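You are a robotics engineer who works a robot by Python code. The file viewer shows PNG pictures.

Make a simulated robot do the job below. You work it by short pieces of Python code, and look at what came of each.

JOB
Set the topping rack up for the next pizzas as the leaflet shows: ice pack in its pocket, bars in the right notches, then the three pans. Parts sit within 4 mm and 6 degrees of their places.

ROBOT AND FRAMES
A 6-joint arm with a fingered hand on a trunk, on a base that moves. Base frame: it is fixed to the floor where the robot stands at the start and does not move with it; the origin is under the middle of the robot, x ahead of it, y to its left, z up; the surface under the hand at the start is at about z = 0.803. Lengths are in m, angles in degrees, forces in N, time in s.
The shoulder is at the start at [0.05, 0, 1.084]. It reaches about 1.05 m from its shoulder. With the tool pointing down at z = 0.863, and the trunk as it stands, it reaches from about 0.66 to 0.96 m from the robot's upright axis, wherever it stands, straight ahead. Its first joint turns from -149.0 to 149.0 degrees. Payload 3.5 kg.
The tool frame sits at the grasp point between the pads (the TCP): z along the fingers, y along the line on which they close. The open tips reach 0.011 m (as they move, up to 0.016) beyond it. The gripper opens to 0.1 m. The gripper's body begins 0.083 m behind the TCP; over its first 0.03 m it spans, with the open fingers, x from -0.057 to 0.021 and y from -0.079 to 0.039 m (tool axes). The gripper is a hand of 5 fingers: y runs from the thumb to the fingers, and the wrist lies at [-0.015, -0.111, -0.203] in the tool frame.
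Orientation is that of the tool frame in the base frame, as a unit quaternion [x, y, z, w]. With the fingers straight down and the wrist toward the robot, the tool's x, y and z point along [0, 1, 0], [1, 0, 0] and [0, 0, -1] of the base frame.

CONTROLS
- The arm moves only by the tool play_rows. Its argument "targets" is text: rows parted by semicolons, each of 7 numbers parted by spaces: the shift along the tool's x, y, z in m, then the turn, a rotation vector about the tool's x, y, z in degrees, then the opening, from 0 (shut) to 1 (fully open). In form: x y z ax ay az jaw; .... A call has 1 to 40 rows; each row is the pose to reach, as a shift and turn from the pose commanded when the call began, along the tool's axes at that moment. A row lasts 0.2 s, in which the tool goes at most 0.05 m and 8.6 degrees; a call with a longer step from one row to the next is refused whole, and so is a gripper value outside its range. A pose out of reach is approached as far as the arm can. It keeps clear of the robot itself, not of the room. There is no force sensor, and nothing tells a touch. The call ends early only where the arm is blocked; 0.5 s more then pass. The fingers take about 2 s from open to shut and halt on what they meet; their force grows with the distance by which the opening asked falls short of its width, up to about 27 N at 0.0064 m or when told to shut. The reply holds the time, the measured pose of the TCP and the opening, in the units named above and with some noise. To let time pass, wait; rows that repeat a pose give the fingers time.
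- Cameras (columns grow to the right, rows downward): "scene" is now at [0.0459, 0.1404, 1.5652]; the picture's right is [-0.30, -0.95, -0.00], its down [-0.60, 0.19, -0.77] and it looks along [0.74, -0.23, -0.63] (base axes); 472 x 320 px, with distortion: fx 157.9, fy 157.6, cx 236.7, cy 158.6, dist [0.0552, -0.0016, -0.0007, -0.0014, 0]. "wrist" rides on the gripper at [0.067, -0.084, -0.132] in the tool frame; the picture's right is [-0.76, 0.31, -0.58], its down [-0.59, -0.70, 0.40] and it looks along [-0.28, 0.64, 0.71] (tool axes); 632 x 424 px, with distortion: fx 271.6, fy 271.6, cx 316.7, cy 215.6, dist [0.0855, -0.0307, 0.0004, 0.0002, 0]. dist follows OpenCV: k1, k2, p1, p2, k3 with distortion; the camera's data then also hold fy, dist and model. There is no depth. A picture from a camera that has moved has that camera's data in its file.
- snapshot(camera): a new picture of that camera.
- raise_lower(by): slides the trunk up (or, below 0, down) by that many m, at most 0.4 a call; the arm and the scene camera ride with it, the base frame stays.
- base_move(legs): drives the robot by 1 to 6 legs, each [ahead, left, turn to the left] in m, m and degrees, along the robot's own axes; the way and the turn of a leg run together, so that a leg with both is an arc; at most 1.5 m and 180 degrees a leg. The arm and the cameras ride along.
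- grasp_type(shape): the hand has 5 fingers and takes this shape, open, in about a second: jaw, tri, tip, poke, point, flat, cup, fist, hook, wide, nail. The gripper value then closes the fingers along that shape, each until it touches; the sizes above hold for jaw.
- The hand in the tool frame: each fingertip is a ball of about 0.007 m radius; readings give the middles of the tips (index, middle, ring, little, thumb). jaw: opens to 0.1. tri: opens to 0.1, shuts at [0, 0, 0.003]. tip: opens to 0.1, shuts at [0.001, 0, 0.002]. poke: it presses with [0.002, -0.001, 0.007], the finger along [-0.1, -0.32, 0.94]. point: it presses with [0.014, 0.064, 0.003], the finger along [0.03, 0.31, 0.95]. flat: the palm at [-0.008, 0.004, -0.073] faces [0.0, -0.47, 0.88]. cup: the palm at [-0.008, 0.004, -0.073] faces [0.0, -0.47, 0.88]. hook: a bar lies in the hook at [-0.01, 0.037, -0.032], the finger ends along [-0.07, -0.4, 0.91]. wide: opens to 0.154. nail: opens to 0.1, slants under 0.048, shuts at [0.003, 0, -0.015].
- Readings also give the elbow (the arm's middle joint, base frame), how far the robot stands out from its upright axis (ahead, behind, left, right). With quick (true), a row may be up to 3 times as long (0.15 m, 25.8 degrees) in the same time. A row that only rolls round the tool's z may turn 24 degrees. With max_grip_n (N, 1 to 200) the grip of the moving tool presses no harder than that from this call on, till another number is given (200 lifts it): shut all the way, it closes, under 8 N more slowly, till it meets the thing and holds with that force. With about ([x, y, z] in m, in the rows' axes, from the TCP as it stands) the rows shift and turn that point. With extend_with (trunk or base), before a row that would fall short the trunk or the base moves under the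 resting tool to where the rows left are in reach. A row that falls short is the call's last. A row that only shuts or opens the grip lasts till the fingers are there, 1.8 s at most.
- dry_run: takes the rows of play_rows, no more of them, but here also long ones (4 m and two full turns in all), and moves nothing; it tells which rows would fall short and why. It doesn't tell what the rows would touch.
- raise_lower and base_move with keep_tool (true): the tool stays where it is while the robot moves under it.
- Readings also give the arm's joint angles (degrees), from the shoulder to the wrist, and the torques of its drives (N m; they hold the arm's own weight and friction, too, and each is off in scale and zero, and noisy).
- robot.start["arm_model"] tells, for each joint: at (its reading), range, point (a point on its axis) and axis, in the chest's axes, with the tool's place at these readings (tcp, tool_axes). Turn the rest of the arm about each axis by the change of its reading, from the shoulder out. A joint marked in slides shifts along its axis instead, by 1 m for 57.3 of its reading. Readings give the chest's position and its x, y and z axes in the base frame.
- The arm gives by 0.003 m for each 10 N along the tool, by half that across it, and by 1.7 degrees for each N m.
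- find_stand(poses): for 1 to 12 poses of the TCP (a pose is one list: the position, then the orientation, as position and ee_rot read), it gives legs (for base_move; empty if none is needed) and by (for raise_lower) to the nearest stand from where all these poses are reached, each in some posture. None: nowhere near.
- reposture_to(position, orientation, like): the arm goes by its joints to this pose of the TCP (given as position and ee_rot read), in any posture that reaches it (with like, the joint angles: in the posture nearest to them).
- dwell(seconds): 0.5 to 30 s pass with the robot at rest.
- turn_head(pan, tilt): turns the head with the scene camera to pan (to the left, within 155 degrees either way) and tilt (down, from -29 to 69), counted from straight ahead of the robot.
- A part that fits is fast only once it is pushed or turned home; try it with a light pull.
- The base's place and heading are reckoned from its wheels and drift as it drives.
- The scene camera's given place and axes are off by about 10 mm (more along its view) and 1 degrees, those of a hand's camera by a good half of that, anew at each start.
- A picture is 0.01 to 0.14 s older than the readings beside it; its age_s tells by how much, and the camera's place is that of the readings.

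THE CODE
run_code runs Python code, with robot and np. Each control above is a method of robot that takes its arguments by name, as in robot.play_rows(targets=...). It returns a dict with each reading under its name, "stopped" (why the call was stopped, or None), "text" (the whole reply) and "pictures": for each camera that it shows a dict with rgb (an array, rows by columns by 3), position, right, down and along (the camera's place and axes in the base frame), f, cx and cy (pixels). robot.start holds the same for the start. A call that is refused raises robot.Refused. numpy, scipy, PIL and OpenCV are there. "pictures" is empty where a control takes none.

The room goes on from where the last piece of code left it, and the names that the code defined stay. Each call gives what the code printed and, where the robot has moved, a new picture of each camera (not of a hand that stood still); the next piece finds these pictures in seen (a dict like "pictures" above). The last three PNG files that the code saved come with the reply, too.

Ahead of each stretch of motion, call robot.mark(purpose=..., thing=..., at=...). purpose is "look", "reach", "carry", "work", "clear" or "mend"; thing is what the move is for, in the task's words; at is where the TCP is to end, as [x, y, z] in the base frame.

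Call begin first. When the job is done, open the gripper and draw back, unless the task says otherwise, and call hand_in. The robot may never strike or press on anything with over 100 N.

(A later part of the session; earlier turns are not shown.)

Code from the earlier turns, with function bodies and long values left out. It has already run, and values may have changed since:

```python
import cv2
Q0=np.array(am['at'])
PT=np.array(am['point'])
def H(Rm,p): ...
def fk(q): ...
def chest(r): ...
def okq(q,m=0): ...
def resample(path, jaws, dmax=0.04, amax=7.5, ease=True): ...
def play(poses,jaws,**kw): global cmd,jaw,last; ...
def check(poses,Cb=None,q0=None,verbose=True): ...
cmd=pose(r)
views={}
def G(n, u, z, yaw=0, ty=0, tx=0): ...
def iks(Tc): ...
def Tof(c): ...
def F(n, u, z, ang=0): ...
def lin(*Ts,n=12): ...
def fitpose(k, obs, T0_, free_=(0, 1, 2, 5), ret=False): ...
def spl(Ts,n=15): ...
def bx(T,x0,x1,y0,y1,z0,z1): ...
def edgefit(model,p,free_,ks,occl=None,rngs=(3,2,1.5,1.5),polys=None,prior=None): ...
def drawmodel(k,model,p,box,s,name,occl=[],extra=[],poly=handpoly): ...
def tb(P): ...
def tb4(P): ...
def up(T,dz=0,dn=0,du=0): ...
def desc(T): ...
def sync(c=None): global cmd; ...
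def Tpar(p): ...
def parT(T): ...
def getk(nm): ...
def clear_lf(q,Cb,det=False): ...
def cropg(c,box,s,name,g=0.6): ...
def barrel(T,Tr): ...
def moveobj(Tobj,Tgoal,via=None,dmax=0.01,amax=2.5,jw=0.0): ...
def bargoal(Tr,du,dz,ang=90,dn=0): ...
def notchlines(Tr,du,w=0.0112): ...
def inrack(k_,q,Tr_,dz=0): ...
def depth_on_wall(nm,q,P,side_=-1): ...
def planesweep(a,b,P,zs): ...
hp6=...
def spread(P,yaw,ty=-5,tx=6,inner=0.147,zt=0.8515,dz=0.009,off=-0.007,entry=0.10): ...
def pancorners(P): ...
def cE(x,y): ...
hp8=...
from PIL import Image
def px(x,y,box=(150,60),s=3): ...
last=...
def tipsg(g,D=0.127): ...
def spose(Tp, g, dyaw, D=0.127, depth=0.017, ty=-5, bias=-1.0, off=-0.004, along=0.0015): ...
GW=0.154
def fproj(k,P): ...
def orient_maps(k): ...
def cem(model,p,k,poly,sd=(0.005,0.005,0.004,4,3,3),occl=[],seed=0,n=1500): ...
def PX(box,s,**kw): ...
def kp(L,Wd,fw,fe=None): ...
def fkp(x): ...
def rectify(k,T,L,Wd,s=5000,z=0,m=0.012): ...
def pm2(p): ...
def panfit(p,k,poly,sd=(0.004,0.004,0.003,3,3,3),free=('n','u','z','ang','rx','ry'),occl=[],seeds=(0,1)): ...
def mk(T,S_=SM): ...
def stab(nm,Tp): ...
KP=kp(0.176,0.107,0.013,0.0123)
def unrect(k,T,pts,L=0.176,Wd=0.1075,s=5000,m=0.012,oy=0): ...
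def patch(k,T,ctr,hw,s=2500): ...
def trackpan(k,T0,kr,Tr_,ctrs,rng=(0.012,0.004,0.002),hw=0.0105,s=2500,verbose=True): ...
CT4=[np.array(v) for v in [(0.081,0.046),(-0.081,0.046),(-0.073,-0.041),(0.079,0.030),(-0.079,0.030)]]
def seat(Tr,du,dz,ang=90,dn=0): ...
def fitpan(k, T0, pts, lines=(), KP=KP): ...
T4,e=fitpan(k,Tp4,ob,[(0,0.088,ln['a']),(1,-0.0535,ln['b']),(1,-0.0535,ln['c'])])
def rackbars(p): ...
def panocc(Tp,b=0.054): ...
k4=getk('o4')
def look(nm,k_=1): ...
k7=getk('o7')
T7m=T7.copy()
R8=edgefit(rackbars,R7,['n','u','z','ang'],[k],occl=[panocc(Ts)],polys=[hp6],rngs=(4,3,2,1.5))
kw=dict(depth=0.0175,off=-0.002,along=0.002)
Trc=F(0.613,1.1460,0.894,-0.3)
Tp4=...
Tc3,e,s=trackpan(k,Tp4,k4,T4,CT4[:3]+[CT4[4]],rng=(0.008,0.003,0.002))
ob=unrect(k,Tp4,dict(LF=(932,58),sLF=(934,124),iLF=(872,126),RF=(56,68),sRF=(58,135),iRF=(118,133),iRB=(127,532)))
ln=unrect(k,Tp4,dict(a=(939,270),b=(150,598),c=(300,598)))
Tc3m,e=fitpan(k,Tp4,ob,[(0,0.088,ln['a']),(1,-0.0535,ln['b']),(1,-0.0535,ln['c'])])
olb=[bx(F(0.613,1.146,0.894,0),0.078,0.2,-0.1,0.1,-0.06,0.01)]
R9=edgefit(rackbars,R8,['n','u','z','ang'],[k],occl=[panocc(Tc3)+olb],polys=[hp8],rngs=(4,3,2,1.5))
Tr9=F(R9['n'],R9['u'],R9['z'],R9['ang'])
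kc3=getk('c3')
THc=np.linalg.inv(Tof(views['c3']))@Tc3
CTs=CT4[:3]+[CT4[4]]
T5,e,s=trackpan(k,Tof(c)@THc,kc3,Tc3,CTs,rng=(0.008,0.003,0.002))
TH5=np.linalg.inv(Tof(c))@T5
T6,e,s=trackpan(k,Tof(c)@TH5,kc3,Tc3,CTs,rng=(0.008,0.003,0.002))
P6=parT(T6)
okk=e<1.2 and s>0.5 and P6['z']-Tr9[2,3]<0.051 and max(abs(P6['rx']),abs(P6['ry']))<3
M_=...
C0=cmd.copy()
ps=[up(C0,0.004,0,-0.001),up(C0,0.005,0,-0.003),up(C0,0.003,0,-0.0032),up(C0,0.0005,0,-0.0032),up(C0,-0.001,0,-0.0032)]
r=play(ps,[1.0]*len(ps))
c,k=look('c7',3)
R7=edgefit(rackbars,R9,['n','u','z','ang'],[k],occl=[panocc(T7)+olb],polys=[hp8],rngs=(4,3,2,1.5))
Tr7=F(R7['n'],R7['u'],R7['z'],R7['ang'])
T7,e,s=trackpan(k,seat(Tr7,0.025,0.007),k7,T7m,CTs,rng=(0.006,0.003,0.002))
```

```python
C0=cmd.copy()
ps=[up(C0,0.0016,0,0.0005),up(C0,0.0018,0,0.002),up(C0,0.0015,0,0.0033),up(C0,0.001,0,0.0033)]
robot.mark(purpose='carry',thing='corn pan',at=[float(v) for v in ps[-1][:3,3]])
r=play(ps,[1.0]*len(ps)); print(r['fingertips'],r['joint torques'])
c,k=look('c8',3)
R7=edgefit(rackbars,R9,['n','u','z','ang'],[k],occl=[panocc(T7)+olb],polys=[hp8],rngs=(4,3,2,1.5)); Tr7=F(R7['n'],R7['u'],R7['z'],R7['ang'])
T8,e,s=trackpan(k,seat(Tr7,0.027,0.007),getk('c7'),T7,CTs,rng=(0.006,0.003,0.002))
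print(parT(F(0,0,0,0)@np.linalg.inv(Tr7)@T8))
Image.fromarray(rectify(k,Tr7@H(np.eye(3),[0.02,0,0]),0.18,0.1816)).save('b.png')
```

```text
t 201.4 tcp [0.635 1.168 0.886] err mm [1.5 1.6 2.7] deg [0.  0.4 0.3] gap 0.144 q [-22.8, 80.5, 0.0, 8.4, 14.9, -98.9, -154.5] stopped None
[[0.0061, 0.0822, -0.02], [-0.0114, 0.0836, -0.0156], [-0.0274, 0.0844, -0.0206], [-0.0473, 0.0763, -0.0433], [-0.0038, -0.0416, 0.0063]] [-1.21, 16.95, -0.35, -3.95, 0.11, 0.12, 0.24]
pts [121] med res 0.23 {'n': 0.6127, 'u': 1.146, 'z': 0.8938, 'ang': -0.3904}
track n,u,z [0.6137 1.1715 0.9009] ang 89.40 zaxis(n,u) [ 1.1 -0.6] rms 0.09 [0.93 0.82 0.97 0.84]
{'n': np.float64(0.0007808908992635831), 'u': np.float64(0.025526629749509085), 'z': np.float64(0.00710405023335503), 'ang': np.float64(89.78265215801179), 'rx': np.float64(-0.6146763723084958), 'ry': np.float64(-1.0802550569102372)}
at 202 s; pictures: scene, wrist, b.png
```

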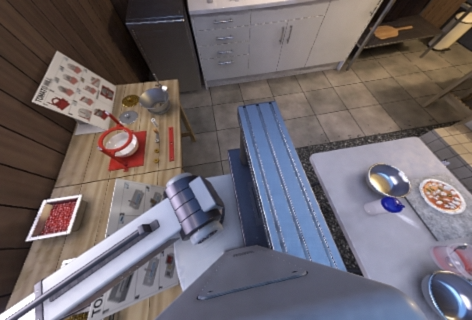

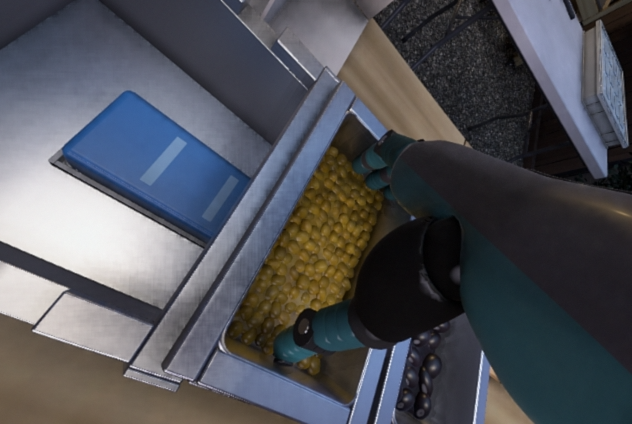

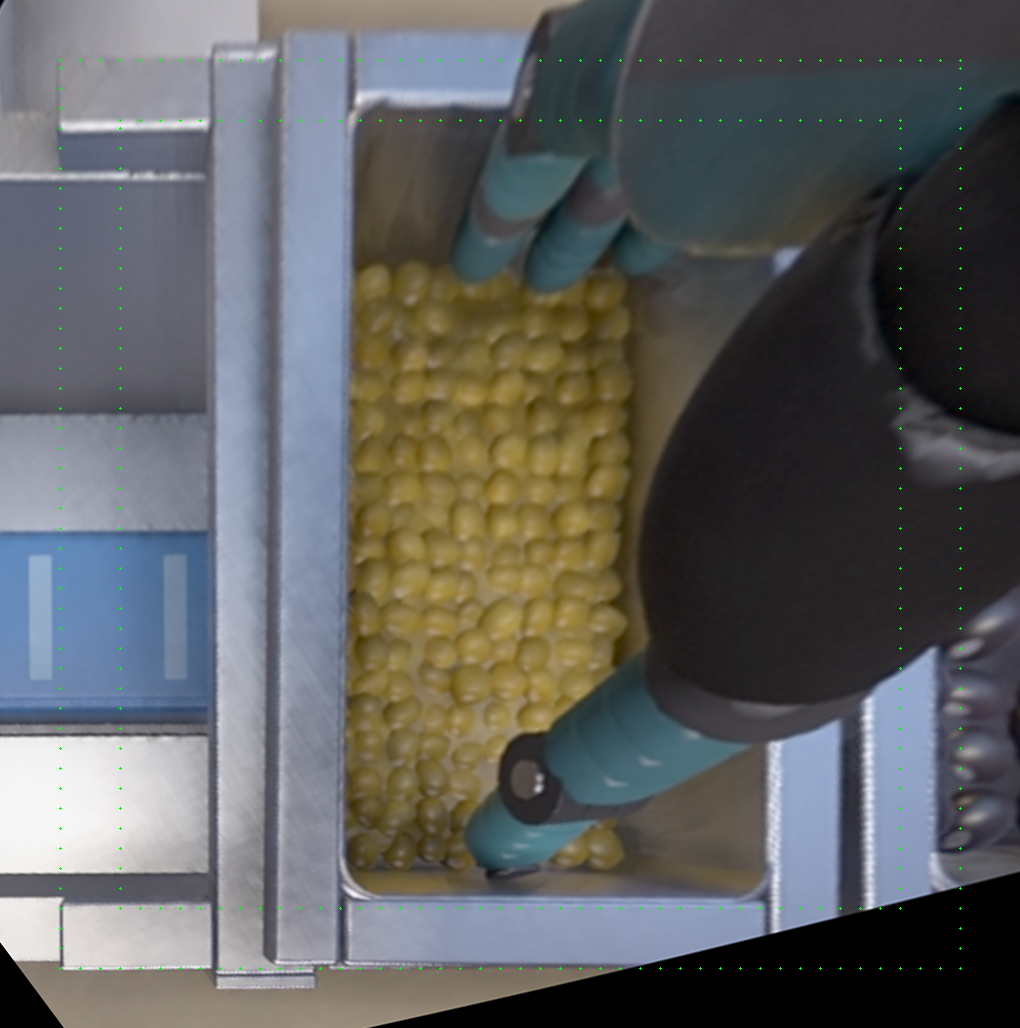

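```python
C0=cmd.copy(); P8=parT(T8); Ta_=F(P8['n'],P8['u'],P8['z'],P8['ang']); Tb_=F(P8['n']-0.0005,P8['u']+0.0019,P8['z'],P8['ang']+1.0)
C1=Tb_@np.linalg.inv(Ta_)@C0
ps=[up(C1,0.0008),up(C1,0.0004)]; js=[1.0]*2
D0=up(C1,0.0004)@np.linalg.inv(spose(Tb_,0.154,90))
for g in (0.144,0.133,0.122,0.111,0.100):
    ps.append(D0@spose(Tb_,max(g,0.104),90)); js.append(g/GW)
check(ps)
robot.mark(purpose='clear',thing='corn pan',at=[float(v) for v in ps[-1][:3,3]])
r=play(ps,js); print(r['fingertips'],r['joint torques'])
c,k=look('c9',5)
R8=edgefit(rackbars,R7,['n','u','z','ang'],[k],occl=[panocc(Tb_)+olb],polys=[hp6],rngs=(4,3,2,1.5)); Tr8=F(R8['n'],R8['u'],R8['z'],R8['ang'])
Image.fromarray(rectify(k,Tr8@H(np.eye(3),[0.02,0,0]),0.18,0.1816)).save('b.png')
Image.fromarray(stab('c9',seat(Tr8,0.027,0.0068))).save('a.png')
```

```text
rows 7 min leaflet clear 0.038 at 5 qmin [ -23.    79.5    0.     8.3   14.5 -107.5 -155.1] qmax [ -22.4   80.5    0.     9.3   18.8  -98.6 -154.9] max step [0.2 0.3 0.  0.3 1.1 2.3 0.1]
t 203.6 tcp [0.612 1.172 0.888] err mm [1.1 2.3 1.5] deg [-0.1 -0.4  0.2] gap 0.104 q [-22.6, 79.7, 0.0, 9.3, 18.6, -107.4, -154.9] stopped None
[[0.0063, 0.056, 0.0004], [-0.0111, 0.0595, 0.003], [-0.0269, 0.0579, 0.0006], [-0.043, 0.0542, -0.0216], [-0.0003, -0.0583, 0.0032]] [-0.82, 16.39, -0.55, -6.24, 0.18, -0.77, 0.12]
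pts [98] med res 0.28 {'n': 0.6134, 'u': 1.146, 'z': 0.892, 'ang': -0.3607}
at 204 s; pictures: scene, wrist, b.png, a.png
```

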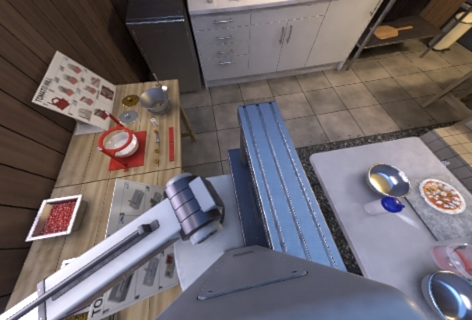

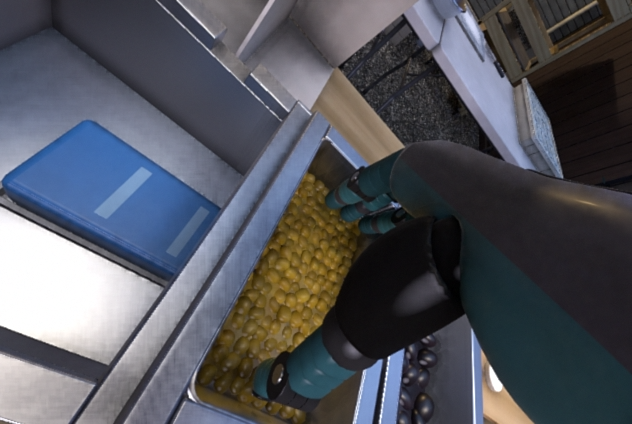

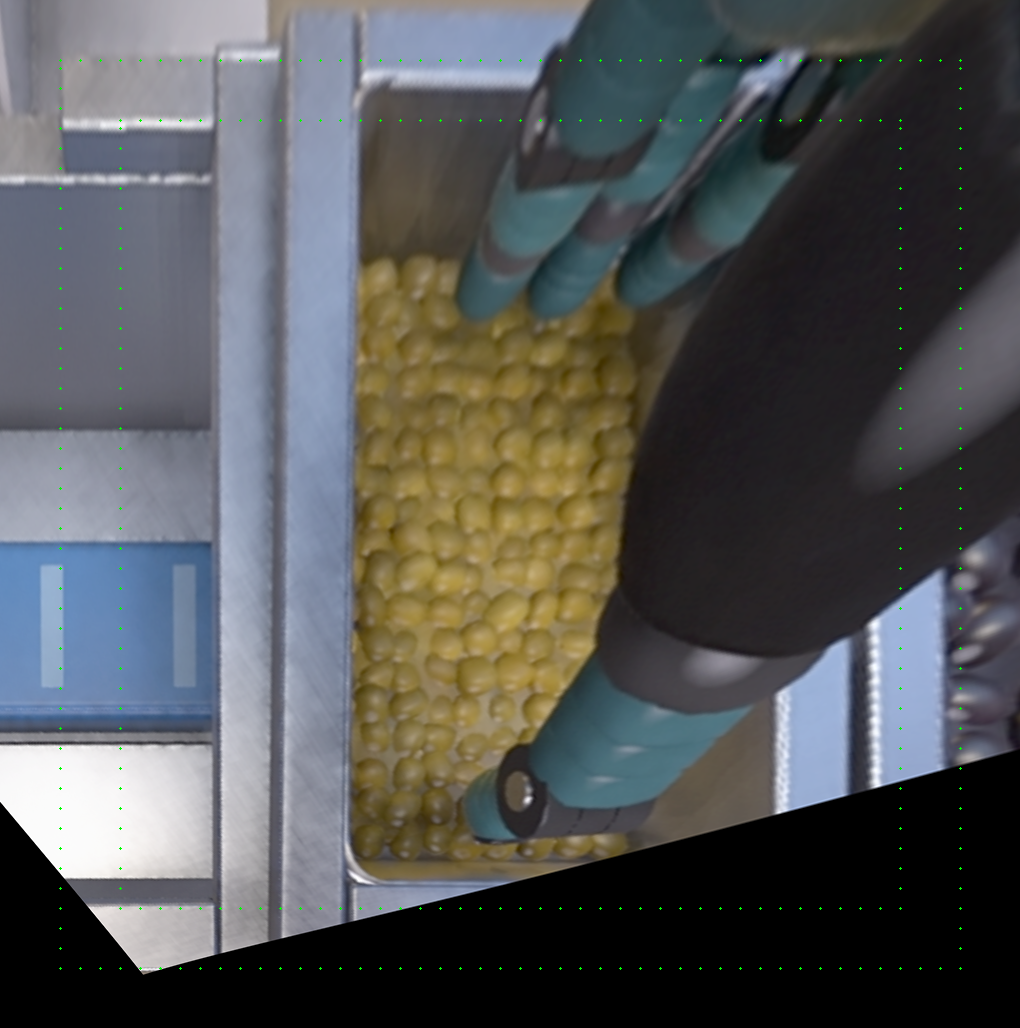

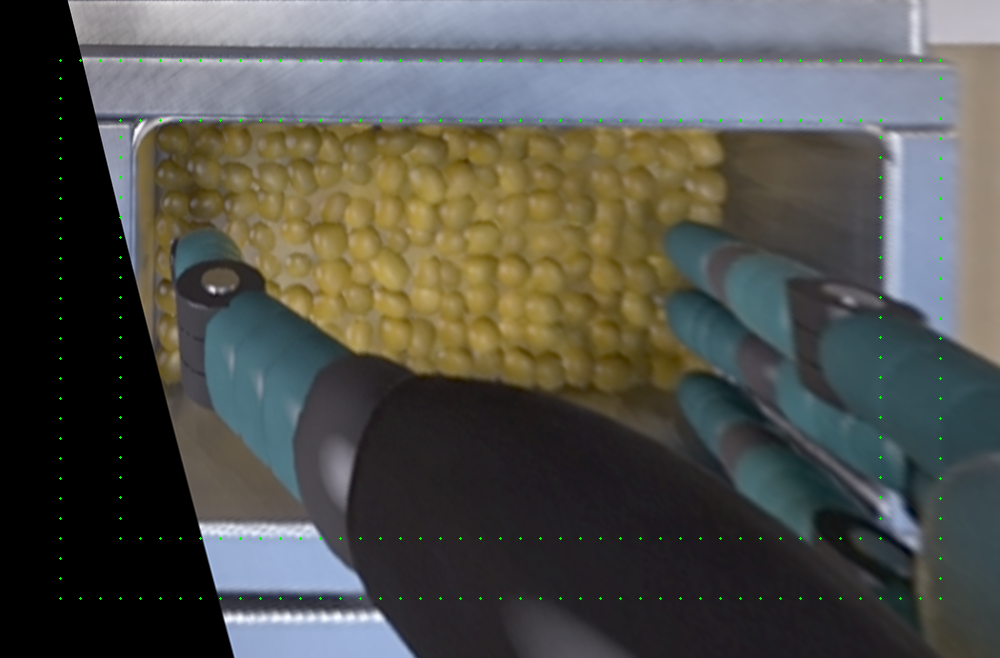

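```python
ob=unrect(k,seat(Tr8,0.027,0.0068),dict(LF=(958,62),sLF=(958,130),iLF=(892,131),iRF=(131,122)))
Tc9,e=fitpose(k,[(KP[a],q) for a,q in ob.items()],seat(Tr8,0.027,0.0068),(0,1,2,5)); print(parT(F(0,0,0,0)@np.linalg.inv(Tr8)@Tc9),e)
Cb=chest(last)
def rep2(T,C=Cb):
    o=iks(np.linalg.inv(C)@T); q=[q for q in o if q[5]<0]; q=([x for x in q if okq(x,1)] or q)[0]; return '%s%.3f(s%.1f,p%.0f,r%.0f,w%.0f)'%('' if okq(q,1) else 'X',clear_lf(q,C),q[3],q[5],q[4],q[6])
Tred=F(0.814,0.760,0.862,-1.9)
for nm,dy,D,g0 in [('long',90,0.127,0.104),('short0',0,0.114,0.09)]:
    print(nm,'pick',[rep2(spose(up(Tred,dz),g,dy,D)) for g,dz in [(g0,0),(0.154,0),(0.154,0.12)]])
    for a in ((90,) if dy==90 else (90,-90)):
        print('   place',a,[rep2(spose(seat(Tr8,-0.1095,dz,a),g,dy,D)) for g,dz in [(g0,0.007),(0.154,0.007),(0.154,0.085)]])
```

```text
{'n': np.float64(-0.0015768107713885007), 'u': np.float64(0.02650242534947218), 'z': np.float64(0.0077863590480730105), 'ang': np.float64(89.47272673580692), 'rx': np.float64(0.0), 'ry': np.float64(0.0)} 0.41029773125339286
long pick ['0.026(s15.6,p-88,r37,w-116)', '0.031(s15.1,p-84,r27,w-114)', '0.088(s14.2,p-92,r27,w-110)']
   place 90 ['X0.032(s8.3,p-114,r11,w-170)', '0.038(s7.2,p-105,r10,w-170)', '0.083(s6.6,p-112,r10,w-169)']
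short0 pick ['0.011(s8.2,p-38,r6,w-18)', '0.020(s8.8,p-50,r1,w-14)', '0.088(s7.8,p-61,r1,w-14)']
   place 90 ['0.018(s1.1,p-74,r39,w-102)', '0.027(s0.9,p-73,r27,w-96)', '0.064(s0.2,p-81,r26,w-92)']
   place -90 ['0.024(s4.6,p-97,r-32,w114)', '0.032(s4.2,p-93,r-21,w114)', '0.081(s3.6,p-101,r-22,w111)']
at 204 s; pictures: none, as the robot has not moved
```

```python
sync(c)
Te=spose(Tred,0.104,91.0,**kw); Th_=up(Te,0.044)
Tw=[cmd,up(cmd,0.006,-0.001),up(cmd,0.040,-0.001),G(0.665,1.08,0.95,158,-4,2),G(0.795,0.81,0.93,98,-5,0),Th_]
path=spl(Tw); ps,_=resample(path,[0]*len(path),dmax=0.04,amax=7); 
check(ps); print([tb(A[:3,3]) for A in ps[:4]])
robot.mark(purpose='reach',thing='tomato pan',at=[float(v) for v in Te[:3,3]])
r=play(ps,[0.099/GW]*len(ps)); print(r['fingertips'])
c,k=look('t1',5)
WR=0.162
def stabr(nm,Tp): return rectify(getk(nm),Tp,0.176,WR)
Image.fromarray(stabr('t1',Tred)).save('a.png')
```

```text
sync mm [ 1.4  1.1 -0.4] deg 0.47
rows 16 min leaflet clear 0.046 at 15 qmin [ -22.6   80.7    0.     8.9   18.6 -112.3 -154.3] qmax [  21.4   85.1    0.    15.3   36.4  -91.2 -115.2] max step [3.9 2.3 0.  0.7 1.5 3.1 3.3]
[array([0.611, 1.171, 0.907]), array([0.614, 1.166, 0.934]), array([0.632, 1.136, 0.944]), array([0.652, 1.104, 0.949])]
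t 207.4 tcp [0.809 0.762 0.891] err mm [-2.7  0.4  0.4] deg [ 0.1  0.3 -0. ] gap 0.0982 q [21.4, 80.7, 0.0, 15.2, 36.3, -91.5, -114.9] stopped None
[[0.006, 0.0549, -0.0002], [-0.011, 0.0571, 0.0024], [-0.027, 0.0572, 0.0005], [-0.043, 0.0542, -0.0216], [0.0001, -0.0567, 0.0034]]
at 207 s; pictures: scene, wrist, a.png
```

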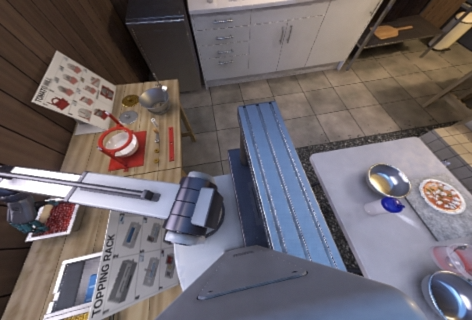

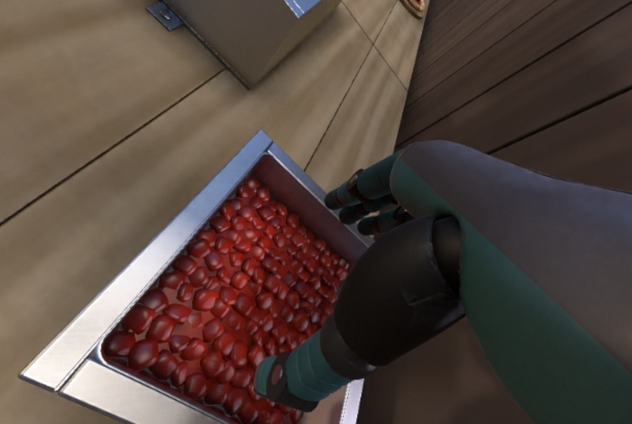

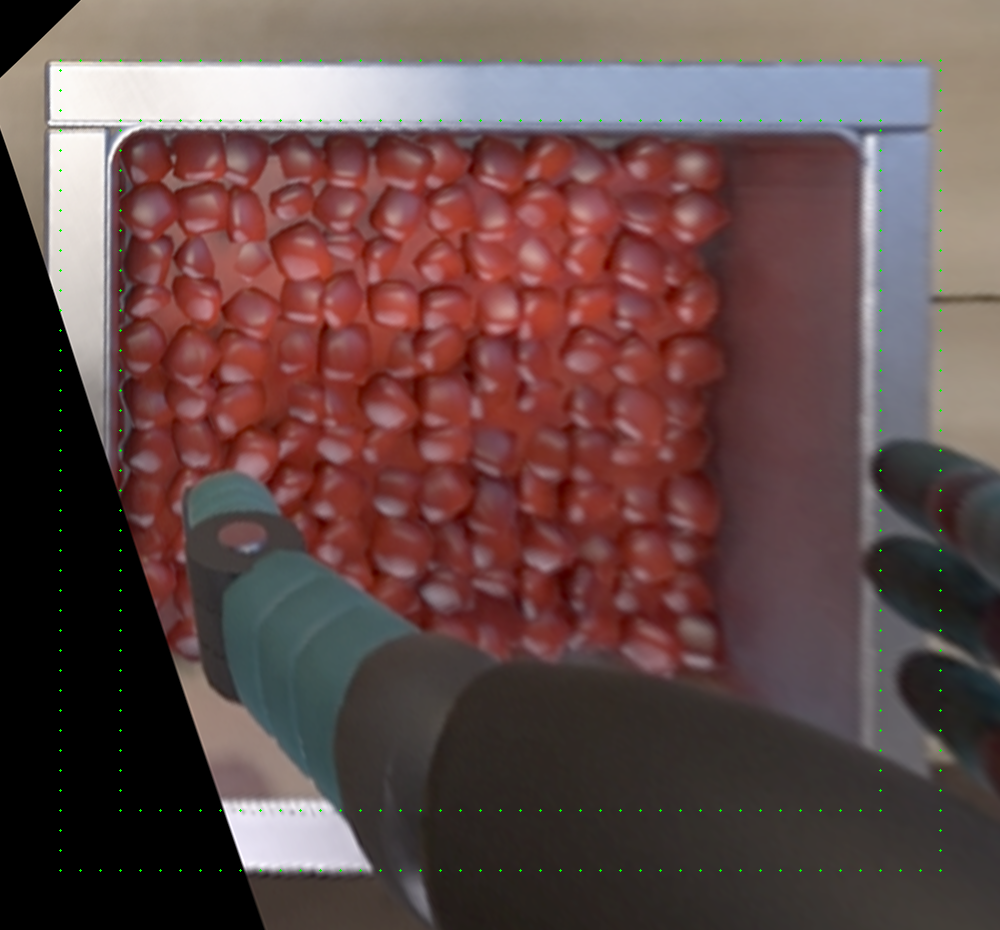

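```python
KR=kp(0.176,0.161,0.013,0.0123)
ob=unrect(k,Tred,dict(LF=(932,67),sLF=(932,130),iLF=(868,131),RF=(47,62),sRF=(48,127),iRF=(107,128)),Wd=WR)
ln=unrect(k,Tred,dict(a=(929,760),b=(300,873)),Wd=WR)
Tt1f,e=fitpan(k,Tred,ob,[(0,0.088,ln['a']),(1,-0.0805,ln['b'])],KP=KR); print(desc(Tt1f),e)
Tt1,e=fitpose(k,[(KR[a],q) for a,q in ob.items()],Tred,(0,1,2,5)); print(desc(Tt1),e); kt1=k
assert e<1 and abs(Tt1[2,3]-0.862)<0.004
sync(c)
kwr=dict(depth=0.0185,off=-0.002,along=0.002)
Te=spose(Tt1,0.104,91.0,bias=-1.5,**kwr)
ps,_=resample(lin(cmd,up(Te,0.024),Te),[0]*25,dmax=0.012,amax=3)
js=[0.099/GW]*(len(ps)-1)+[0.104/GW]
gs=[0.109,0.115,0.122,0.130,0.138,0.146,0.154]
ps+=[spose(Tt1,g,91.0,bias=-1.5,**kwr) for g in gs]; js+=[g/GW for g in gs]
ps+=[ps[-1]]*3; js+=[1.0]*3; Tg_=ps[-1].copy(); check(ps)
robot.mark(purpose='reach',thing='tomato pan',at=[float(v) for v in Tg_[:3,3]])
r=play(ps,js); print(r['fingertips'],r['joint torques'])
THr=np.linalg.inv(Tg_)@Tt1
robot.mark(purpose='carry',thing='tomato pan',at=[float(v) for v in (seat(Trc,-0.1095,0.007)@np.linalg.inv(THr))[:3,3]])
r=play([up(Tg_,z) for z in (0.002,0.006,0.012,0.018,0.022)],[1.0]*5); print(r['fingertips'],r['joint torques'])
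c,k=look('t2'); Tp2=Tof(c)@THr
CR4=[np.array(v) for v in [(0.081,0.073),(-0.081,0.073),(0.079,0.045),(-0.079,0.045)]]
Image.fromarray(stabr('t2',Tp2)).save('a.png')
```

```text
n,u,z [0.8142 0.757  0.8626] ang -2.16 zaxis(n,u) [-0.2 -0.2] 0.4016956381462793
n,u,z [0.8142 0.7571 0.8626] ang -2.15 zaxis(n,u) [0. 0.] 0.448616927814755
sync mm [-1.8 -2.1 -0. ] deg 0.47
rows 15 min leaflet clear 0.026 at 5 qmin [  20.5   77.2    0.    15.3   27.5  -91.2 -117.3] qmax [  21.7   80.2    0.    15.9   36.8  -84.2 -115.2] max step [0.2 0.8 0.  0.1 1.9 0.9 0.6]
t 210.9 tcp [0.813 0.739 0.842] err mm [ 1.3  2.2 -0. ] deg [-0.5 -0.2 -0.4] gap 0.1441 q [20.2, 78.2, 0.0, 15.3, 27.2, -83.6, -114.7] stopped None
[[0.0065, 0.0774, -0.0177], [-0.0104, 0.0784, -0.0157], [-0.0269, 0.0805, -0.0187], [-0.0471, 0.0755, -0.0413], [-0.0096, -0.0447, 0.0041]] [-2.28, 19.17, -0.31, -9.07, 0.94, -0.7, 0.3]
t 212.4 tcp [0.813 0.738 0.861] err mm [ 0.9  1.  -2.6] deg [-0.2 -0.2 -0.4] gap 0.1436 q [20.2, 79.7, 0.0, 15.0, 27.3, -85.0, -114.1] stopped None
[[0.0064, 0.0835, -0.0204], [-0.0101, 0.0844, -0.0157], [-0.0277, 0.0841, -0.0193], [-0.047, 0.0764, -0.0433], [-0.0007, -0.0412, 0.0058]] [-0.74, 22.62, -0.45, -8.4, 0.89, -0.55, 0.2]
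at 213 s; pictures: scene, wrist, a.png
```

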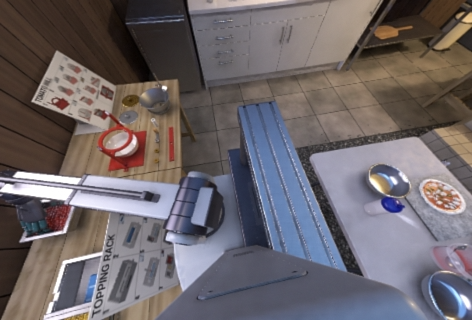

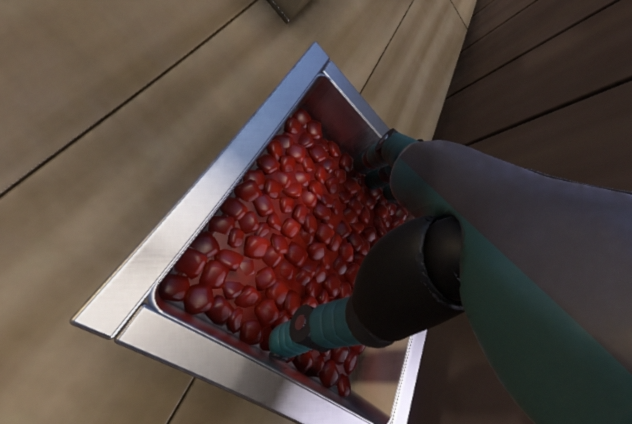

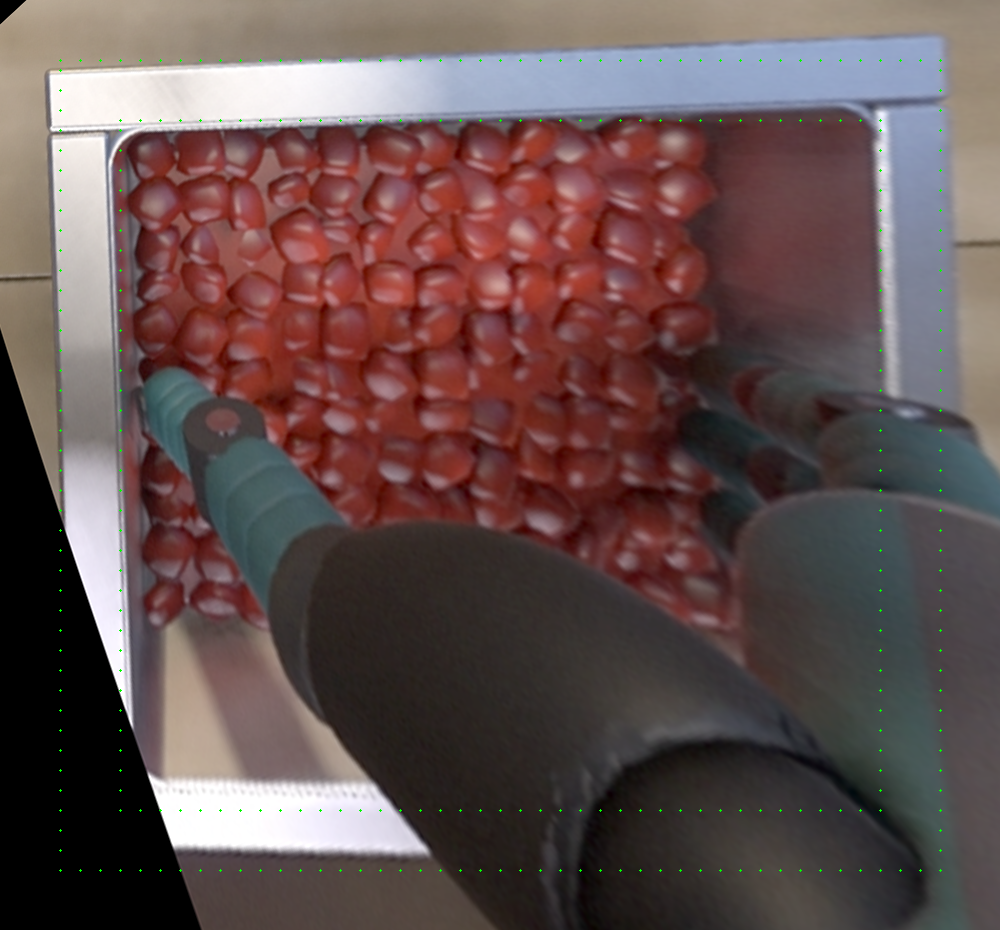

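```python
ob=unrect(k,Tp2,dict(LF=(945,36),sLF=(948,102),iLF=(878,103),RF=(47,71),sRF=(50,134),iRF=(108,131)),Wd=WR)
ln=unrect(k,Tp2,dict(a=(962,400),b=(200,850),c=(420,857),d=(61,500)),Wd=WR)
Tt2,e=fitpan(k,Tp2,ob,[(0,0.088,ln['a']),(1,-0.0805,ln['b']),(1,-0.0805,ln['c']),(0,-0.088,ln['d'])],KP=KR); print(desc(Tt2),e); kt2=k
def deps(T,c): rel=np.linalg.inv(T)@Tof(c); return np.array([(rel@np.r_[t,1])[:3] for t in last['fingertips']])
print(deps(Tt2,c).round(4))
Image.fromarray(stabr('t2',Tt2)).save('b.png')
THr=np.linalg.inv(Tof(c))@Tt2; Ti=np.linalg.inv(THr)
Trr=F(0.6135,1.1463,0.8935,-0.4)
def planred(Ti):
    Pw=[F(0.812,0.765,0.935,3),F(0.785,0.83,0.978,20),F(0.655,0.995,0.985,74),seat(Trr,-0.1095,0.074)]
    path=spl([cmd]+[A@Ti for A in Pw]); ps,_=resample(path,[0]*len(path),dmax=0.03,amax=6.5); qs=check(ps); return ps,qs
ps,qs=planred(Ti)
for dz in (0.04,0.007): print(rep2(seat(Trr,-0.1095,dz)@Ti))
print([(tb((A@THr)[:3,3]).tolist()) for A in ps])
```

```text
n,u,z [0.8118 0.7576 0.88  ] ang -0.41 zaxis(n,u) [-0.5 -2.6] 0.5291798695522248
[[ 0.0654  0.0058 -0.018 ]
 [ 0.065  -0.011  -0.0214]
 [ 0.0652 -0.0283 -0.0165]
 [ 0.0626 -0.0455  0.0101]
 [-0.0621  0.0008 -0.0163]]
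rows 17 min leaflet clear 0.049 at 0 qmin [ -11.2   81.1    0.     6.2    9.6 -109.3 -167.6] qmax [  20.2   87.7    0.    14.9   26.7  -86.8 -114. ] max step [2.7 2.3 0.  0.7 1.6 3.2 4. ]
Traceback (most recent call last):
  File "code111", line 13, in <module>
    for dz in (0.04,0.007): print(rep2(seat(Trr,-0.1095,dz)@Ti))
                                  ~~~~^^^^^^^^^^^^^^^^^^^^^^^^^
  File "code108", line 5, in rep2
    o=iks(np.linalg.inv(C)@T); q=[q for q in o if q[5]<0]; q=([x for x in q if okq(x,1)] or q)[0]; return '%s%.3f(s%.1f,p%.0f,r%.0f,w%.0f)'%('' if okq(q,1) else 'X',clear_lf(q,C),q[3],q[5],q[4],q[6])
  File "code13", line 16, in iks
    w=(Tc@WR)[:3]-PT[1]; L=np.linalg.norm(w); q=np.zeros(7)
       ~~^~~
ValueError: matmul: Input operand 1 does not have enough dimensions (has 0, gufunc core with signature (n?,k),(k,m?)->(n?,m?) requires 1)
at 213 s; pictures: b.png
```

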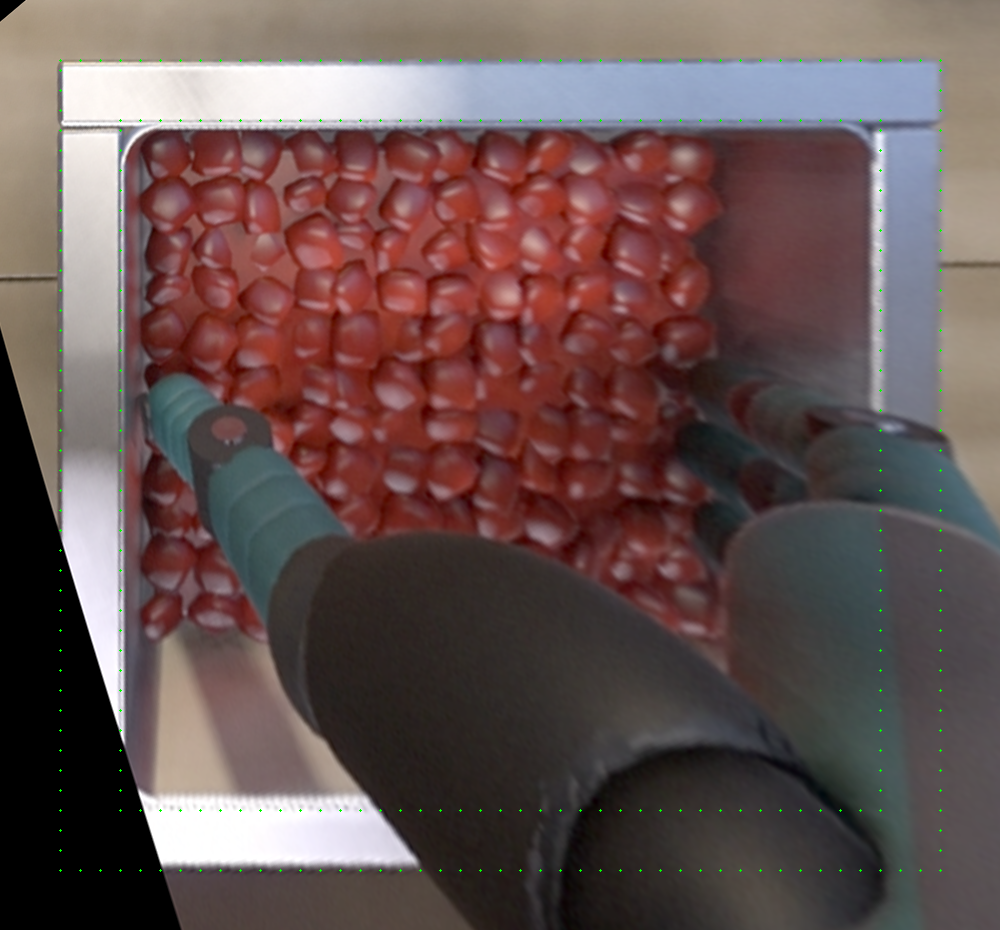

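```python
WRD=0.162
def stabr(nm,Tp): return rectify(getk(nm),Tp,0.176,WRD)
am=robot.start['arm_model']
try:
    WR=np.linalg.inv(fk(np.array(last['joint angles'])*0+Q0))@np.r_[PT[5],1]
except Exception as ex:
    print('fallback',ex); WR=np.array([-0.015,-0.111,-0.203,1])
print(WR)
def track2(k,T0,kr,Tr_,feats,rng=(0.008,0.003,0.002),hw=0.0105,s=2500):
    T=T0; tp=[patch(kr,Tr_,np.array(c_),hw) for c_,_ in feats]
    sub=lambda a,b,c: float(np.clip(0.5*(a-c)/min(a-2*b+c,-1e-6),-0.5,0.5))
    for rg in rng:
        pts={};KK={};lines=[];sc=[]
        for m,((c_,ty_),t_) in enumerate(zip(feats,tp)):
            c_=np.array(c_); M=cv2.matchTemplate(patch(k,T,c_,hw+rg),t_,cv2.TM_CCOEFF_NORMED); n_=(M.shape[0]-1)//2
            if ty_=='p':
                j,i=np.unravel_index(M[1:-1,1:-1].argmax(),(M.shape[0]-2,)*2); j+=1;i+=1; d=np.array([i+sub(*M[j,i-1:i+2])-n_,j+sub(*M[j-1:j+2,i])-n_])/s
                pts[m]=fproj(k,(T@np.r_[c_+d,0,1])[:3]); KK[m]=np.r_[c_,0]; sc.append(M[j,i])
            else:
                ax=0 if ty_=='x' else 1; v=M[n_,:] if ax==0 else M[:,n_]; i=v[1:-1].argmax()+1; d=np.zeros(2); d[ax]=(i+sub(*v[i-1:i+2])-n_)/s
                lines.append((ax,c_[ax],fproj(k,(T@np.r_[c_+d,0,1])[:3]))); sc.append(v[i])
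        T,e=fitpan(k,T,pts,lines,KP=KK)
    print('track',desc(T),'rms %.2f'%e,np.round(sc,2)); return T,e,min(sc)
FR=[((0.081,0.073),'p'),((-0.081,0.073),'p'),((0.081,0.026),'x'),((-0.080,0.03),'x'),((-0.078,-0.012),'x'),((-0.052,-0.074),'y'),((0.0,0.074),'y')]
T_,e,s=track2(kt2,Tp2,kt2,Tt2,FR)
T_,e,s=track2(kt1,Tt1,kt2,Tt2,FR[:4]+[((-0.043,-0.074),'y')])
for dz in (0.04,0.007): print(rep2(seat(Trr,-0.1095,dz)@Ti))
print([(tb((A@THr)[:3,3]).tolist()) for A in ps])
```

```text
[-0.01504059 -0.11126236 -0.20290805  1.        ]
track n,u,z [0.8118 0.7576 0.8801] ang -0.42 zaxis(n,u) [-0.5 -2.6] rms 0.01 [0.99 0.99 1.   0.96 0.94 0.99 0.97]
track n,u,z [0.8142 0.757  0.8629] ang -2.21 zaxis(n,u) [-0.1 -0.1] rms 0.01 [0.97 0.97 0.84 0.62 0.81]
0.058(s6.4,p-106,r9,w-168)
0.039(s6.7,p-103,r9,w-169)
[[0.812, 0.758, 0.9], [0.812, 0.763, 0.927], [0.808, 0.776, 0.951], [0.8, 0.799, 0.967], [0.789, 0.823, 0.977], [0.776, 0.845, 0.979], [0.762, 0.866, 0.981], [0.748, 0.886, 0.982], [0.733, 0.905, 0.983], [0.718, 0.924, 0.984], [0.702, 0.943, 0.984], [0.686, 0.961, 0.985], [0.67, 0.979, 0.985], [0.654, 0.996, 0.985], [0.638, 1.013, 0.981], [0.62, 1.029, 0.972], [0.613, 1.037, 0.968]]
at 213 s; pictures: none, as the robot has not moved
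```

```python
c,k=look('t3'); Tt3,e,s=track2(k,Tof(c)@THr,kt2,Tt2,FR); dp=deps(Tt3,c); print(dp[:,2].round(4))
assert e<1 and s>0.5 and dp[4,2]<-0.012 and dp[1,2]<-0.014
THr=np.linalg.inv(Tof(c))@Tt3; Ti=np.linalg.inv(THr); ps,qs=planred(Ti)
assert qs[:,6].min()>-171 and qs[:,5].min()>-114
robot.mark(purpose='carry',thing='tomato pan',at=[float(v) for v in (seat(Trr,-0.1095,0.007)@Ti)[:3,3]])
r=play(ps,[1.0]*len(ps)); print(r['fingertips'],r['joint torques'])
c,k=look('t4',2); Tp4=Tof(c)@THr
Image.fromarray(stabr('t4',Tp4)).save('a.png')
Image.fromarray(rectify(k,Trr@H(np.eye(3),[-0.09,0,0]),0.205,0.1816,s=4000,m=0.03)).save('b.png')
```

```text
track n,u,z [0.8127 0.7578 0.88  ] ang 0.25 zaxis(n,u) [-1.9 -2.3] rms 0.06 [0.97 0.97 0.96 0.86 0.78 0.93 0.94]
[-0.0175 -0.0213 -0.0168  0.0093 -0.0166]
rows 17 min leaflet clear 0.049 at 0 qmin [ -11.4   81.1    0.     6.3    8.8 -109.7 -166.5] qmax [  20.2   87.6    0.    15.    26.6  -87.1 -113. ] max step [2.7 2.3 0.  0.7 1.7 3.3 4. ]
t 218.5 tcp [0.635 1.036 0.946] err mm [ 1.7  2.  -1.4] deg [-0.2 -0.4 -0.2] gap 0.1438 q [-11.7, 85.7, 0.0, 6.4, 8.8, -108.8, -166.0] stopped None
[[0.0071, 0.0829, -0.0215], [-0.0111, 0.0839, -0.0151], [-0.0277, 0.0841, -0.0193], [-0.047, 0.0764, -0.0433], [-0.0035, -0.0413, 0.0064]] [-0.63, 17.8, -0.19, -4.05, 0.17, -1.19, 0.18]
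at 219 s; pictures: scene, wrist, a.png, b.png
```

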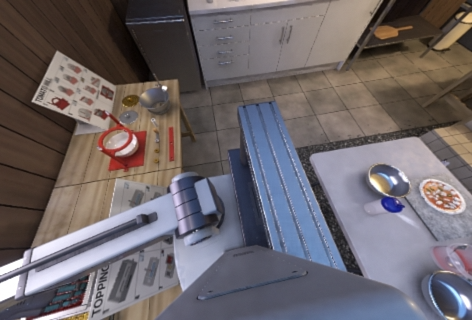

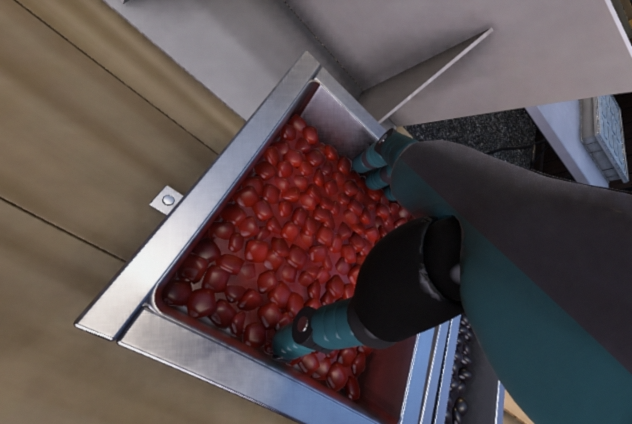

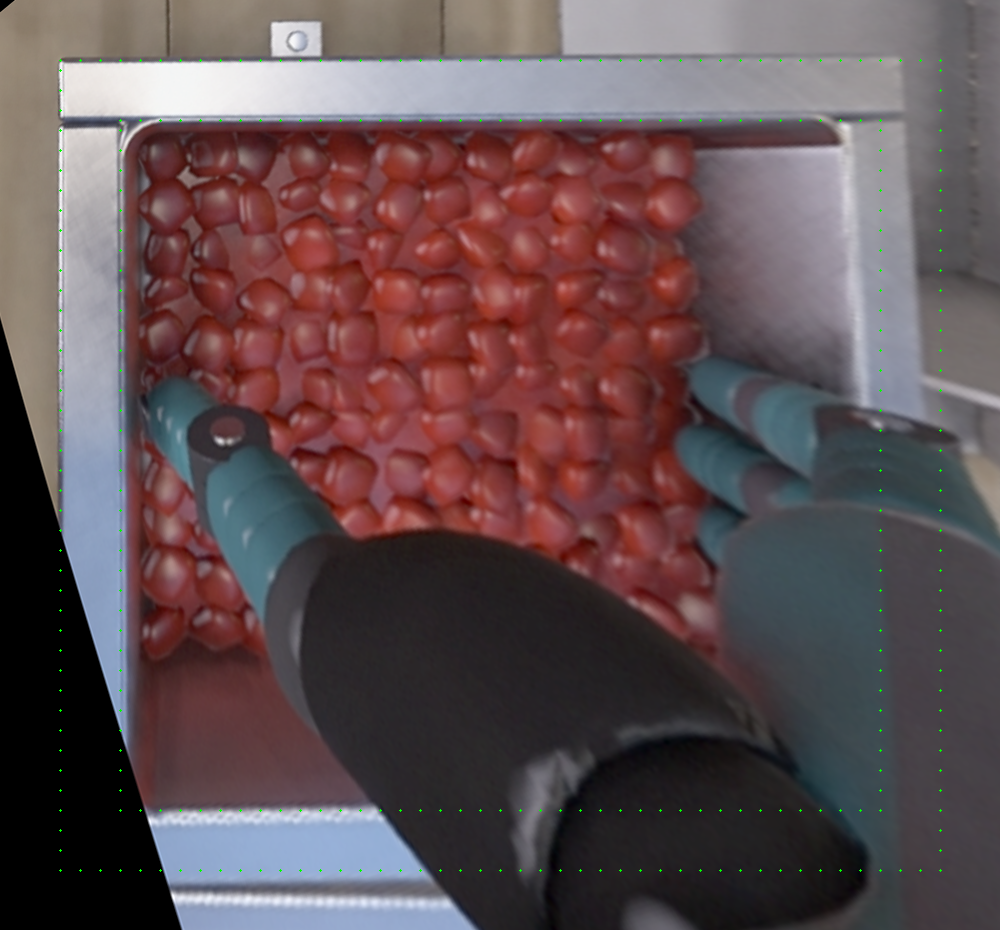

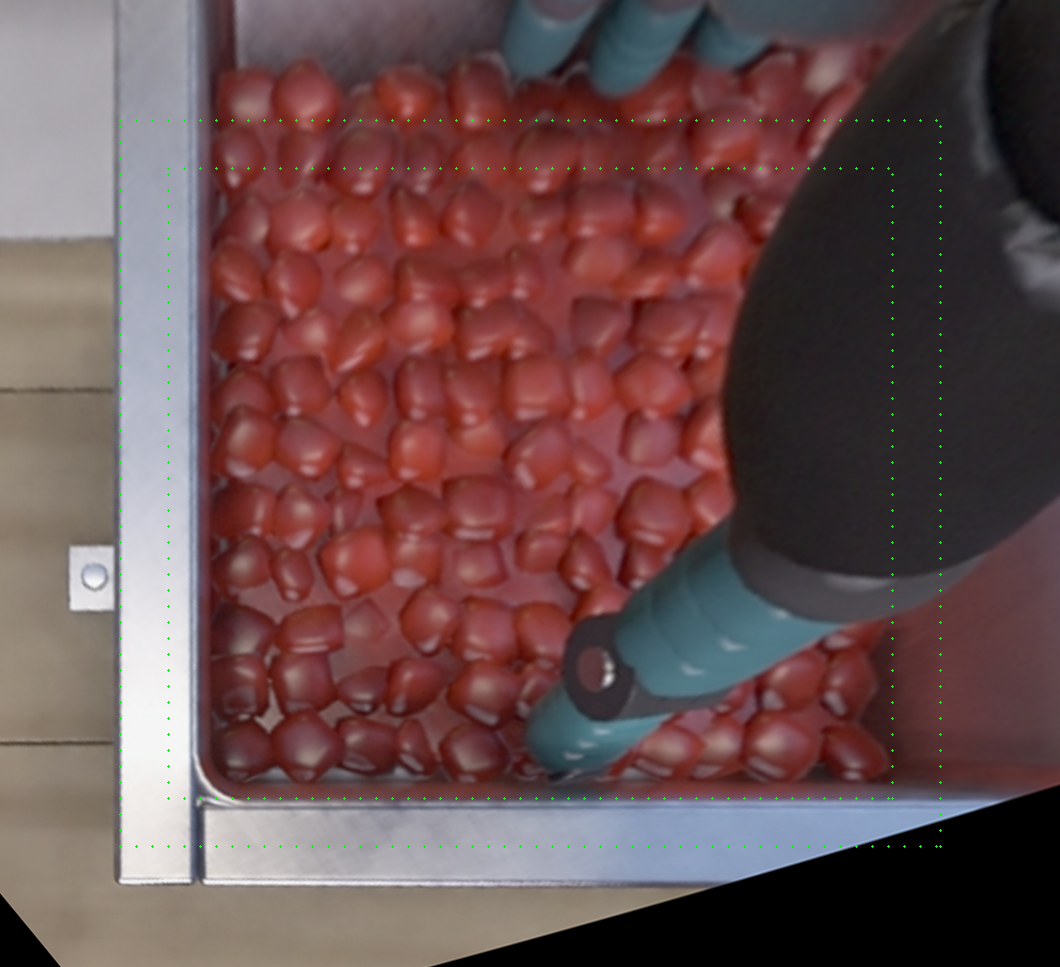

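```python
ob=unrect(k,Tp4,dict(LF=(902,58),sLF=(905,120),iLF=(843,121),RF=(60,60),sRF=(61,125),iRF=(120,124)),Wd=WRD)
ln=unrect(k,Tp4,dict(a=(922,400),b=(180,884),c=(430,881),d=(57,490)),Wd=WRD)
Tt4,e=fitpan(k,Tp4,ob,[(0,0.088,ln['a']),(1,-0.0805,ln['b']),(1,-0.0805,ln['c']),(0,-0.088,ln['d'])],KP=KR); print(desc(Tt4),e); kt4=k
T_,e,s=track2(k,Tt4,kt2,Tt2,FR,rng=(0.003,0.002))
print(deps(Tt4,c).round(4))
Image.fromarray(stabr('t4',Tt4)).save('a.png')
for a in (0.075,-0.075):
    for b in (0.068,-0.068): print(tb4((Tt4@np.r_[a,b,-0.061,1])[:3]))
Tb0=Trr@H(np.eye(3),[-0.2,0,-0.0885])
i1=rectify(k,Tb0,0.06,0.06,s=6000); i2=rectify(kt1,F(0.6115,1.1445,0.8925,-0.2)@H(np.eye(3),[-0.2,0,-0.0885]),0.06,0.06,s=6000)
Image.fromarray(np.hstack([i1,i2])).save('b.png')
print(tb4(k['position']))
```

```text
n,u,z [0.6152 1.0369 0.9643] ang 89.43 zaxis(n,u) [-0.8 -2.4] 0.5974302217982222
track n,u,z [0.6147 1.0365 0.965 ] ang 89.61 zaxis(n,u) [-1.6 -2. ] rms 0.66 [0.81 0.8  0.74 0.6  0.61 0.7  0.79]
[[ 0.0655  0.0069 -0.0142]
 [ 0.0646 -0.0114 -0.0205]
 [ 0.0652 -0.028  -0.0163]
 [ 0.0619 -0.0469  0.0089]
 [-0.0621  0.0001 -0.0164]]
[0.5404 0.9723 0.8994]
[0.5417 1.1082 0.9052]
[0.6904 0.9708 0.9015]
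[0.6917 1.1067 0.9073]
[0.6856 0.9609 1.0846]
at 219 s; pictures: a.png, b.png
```

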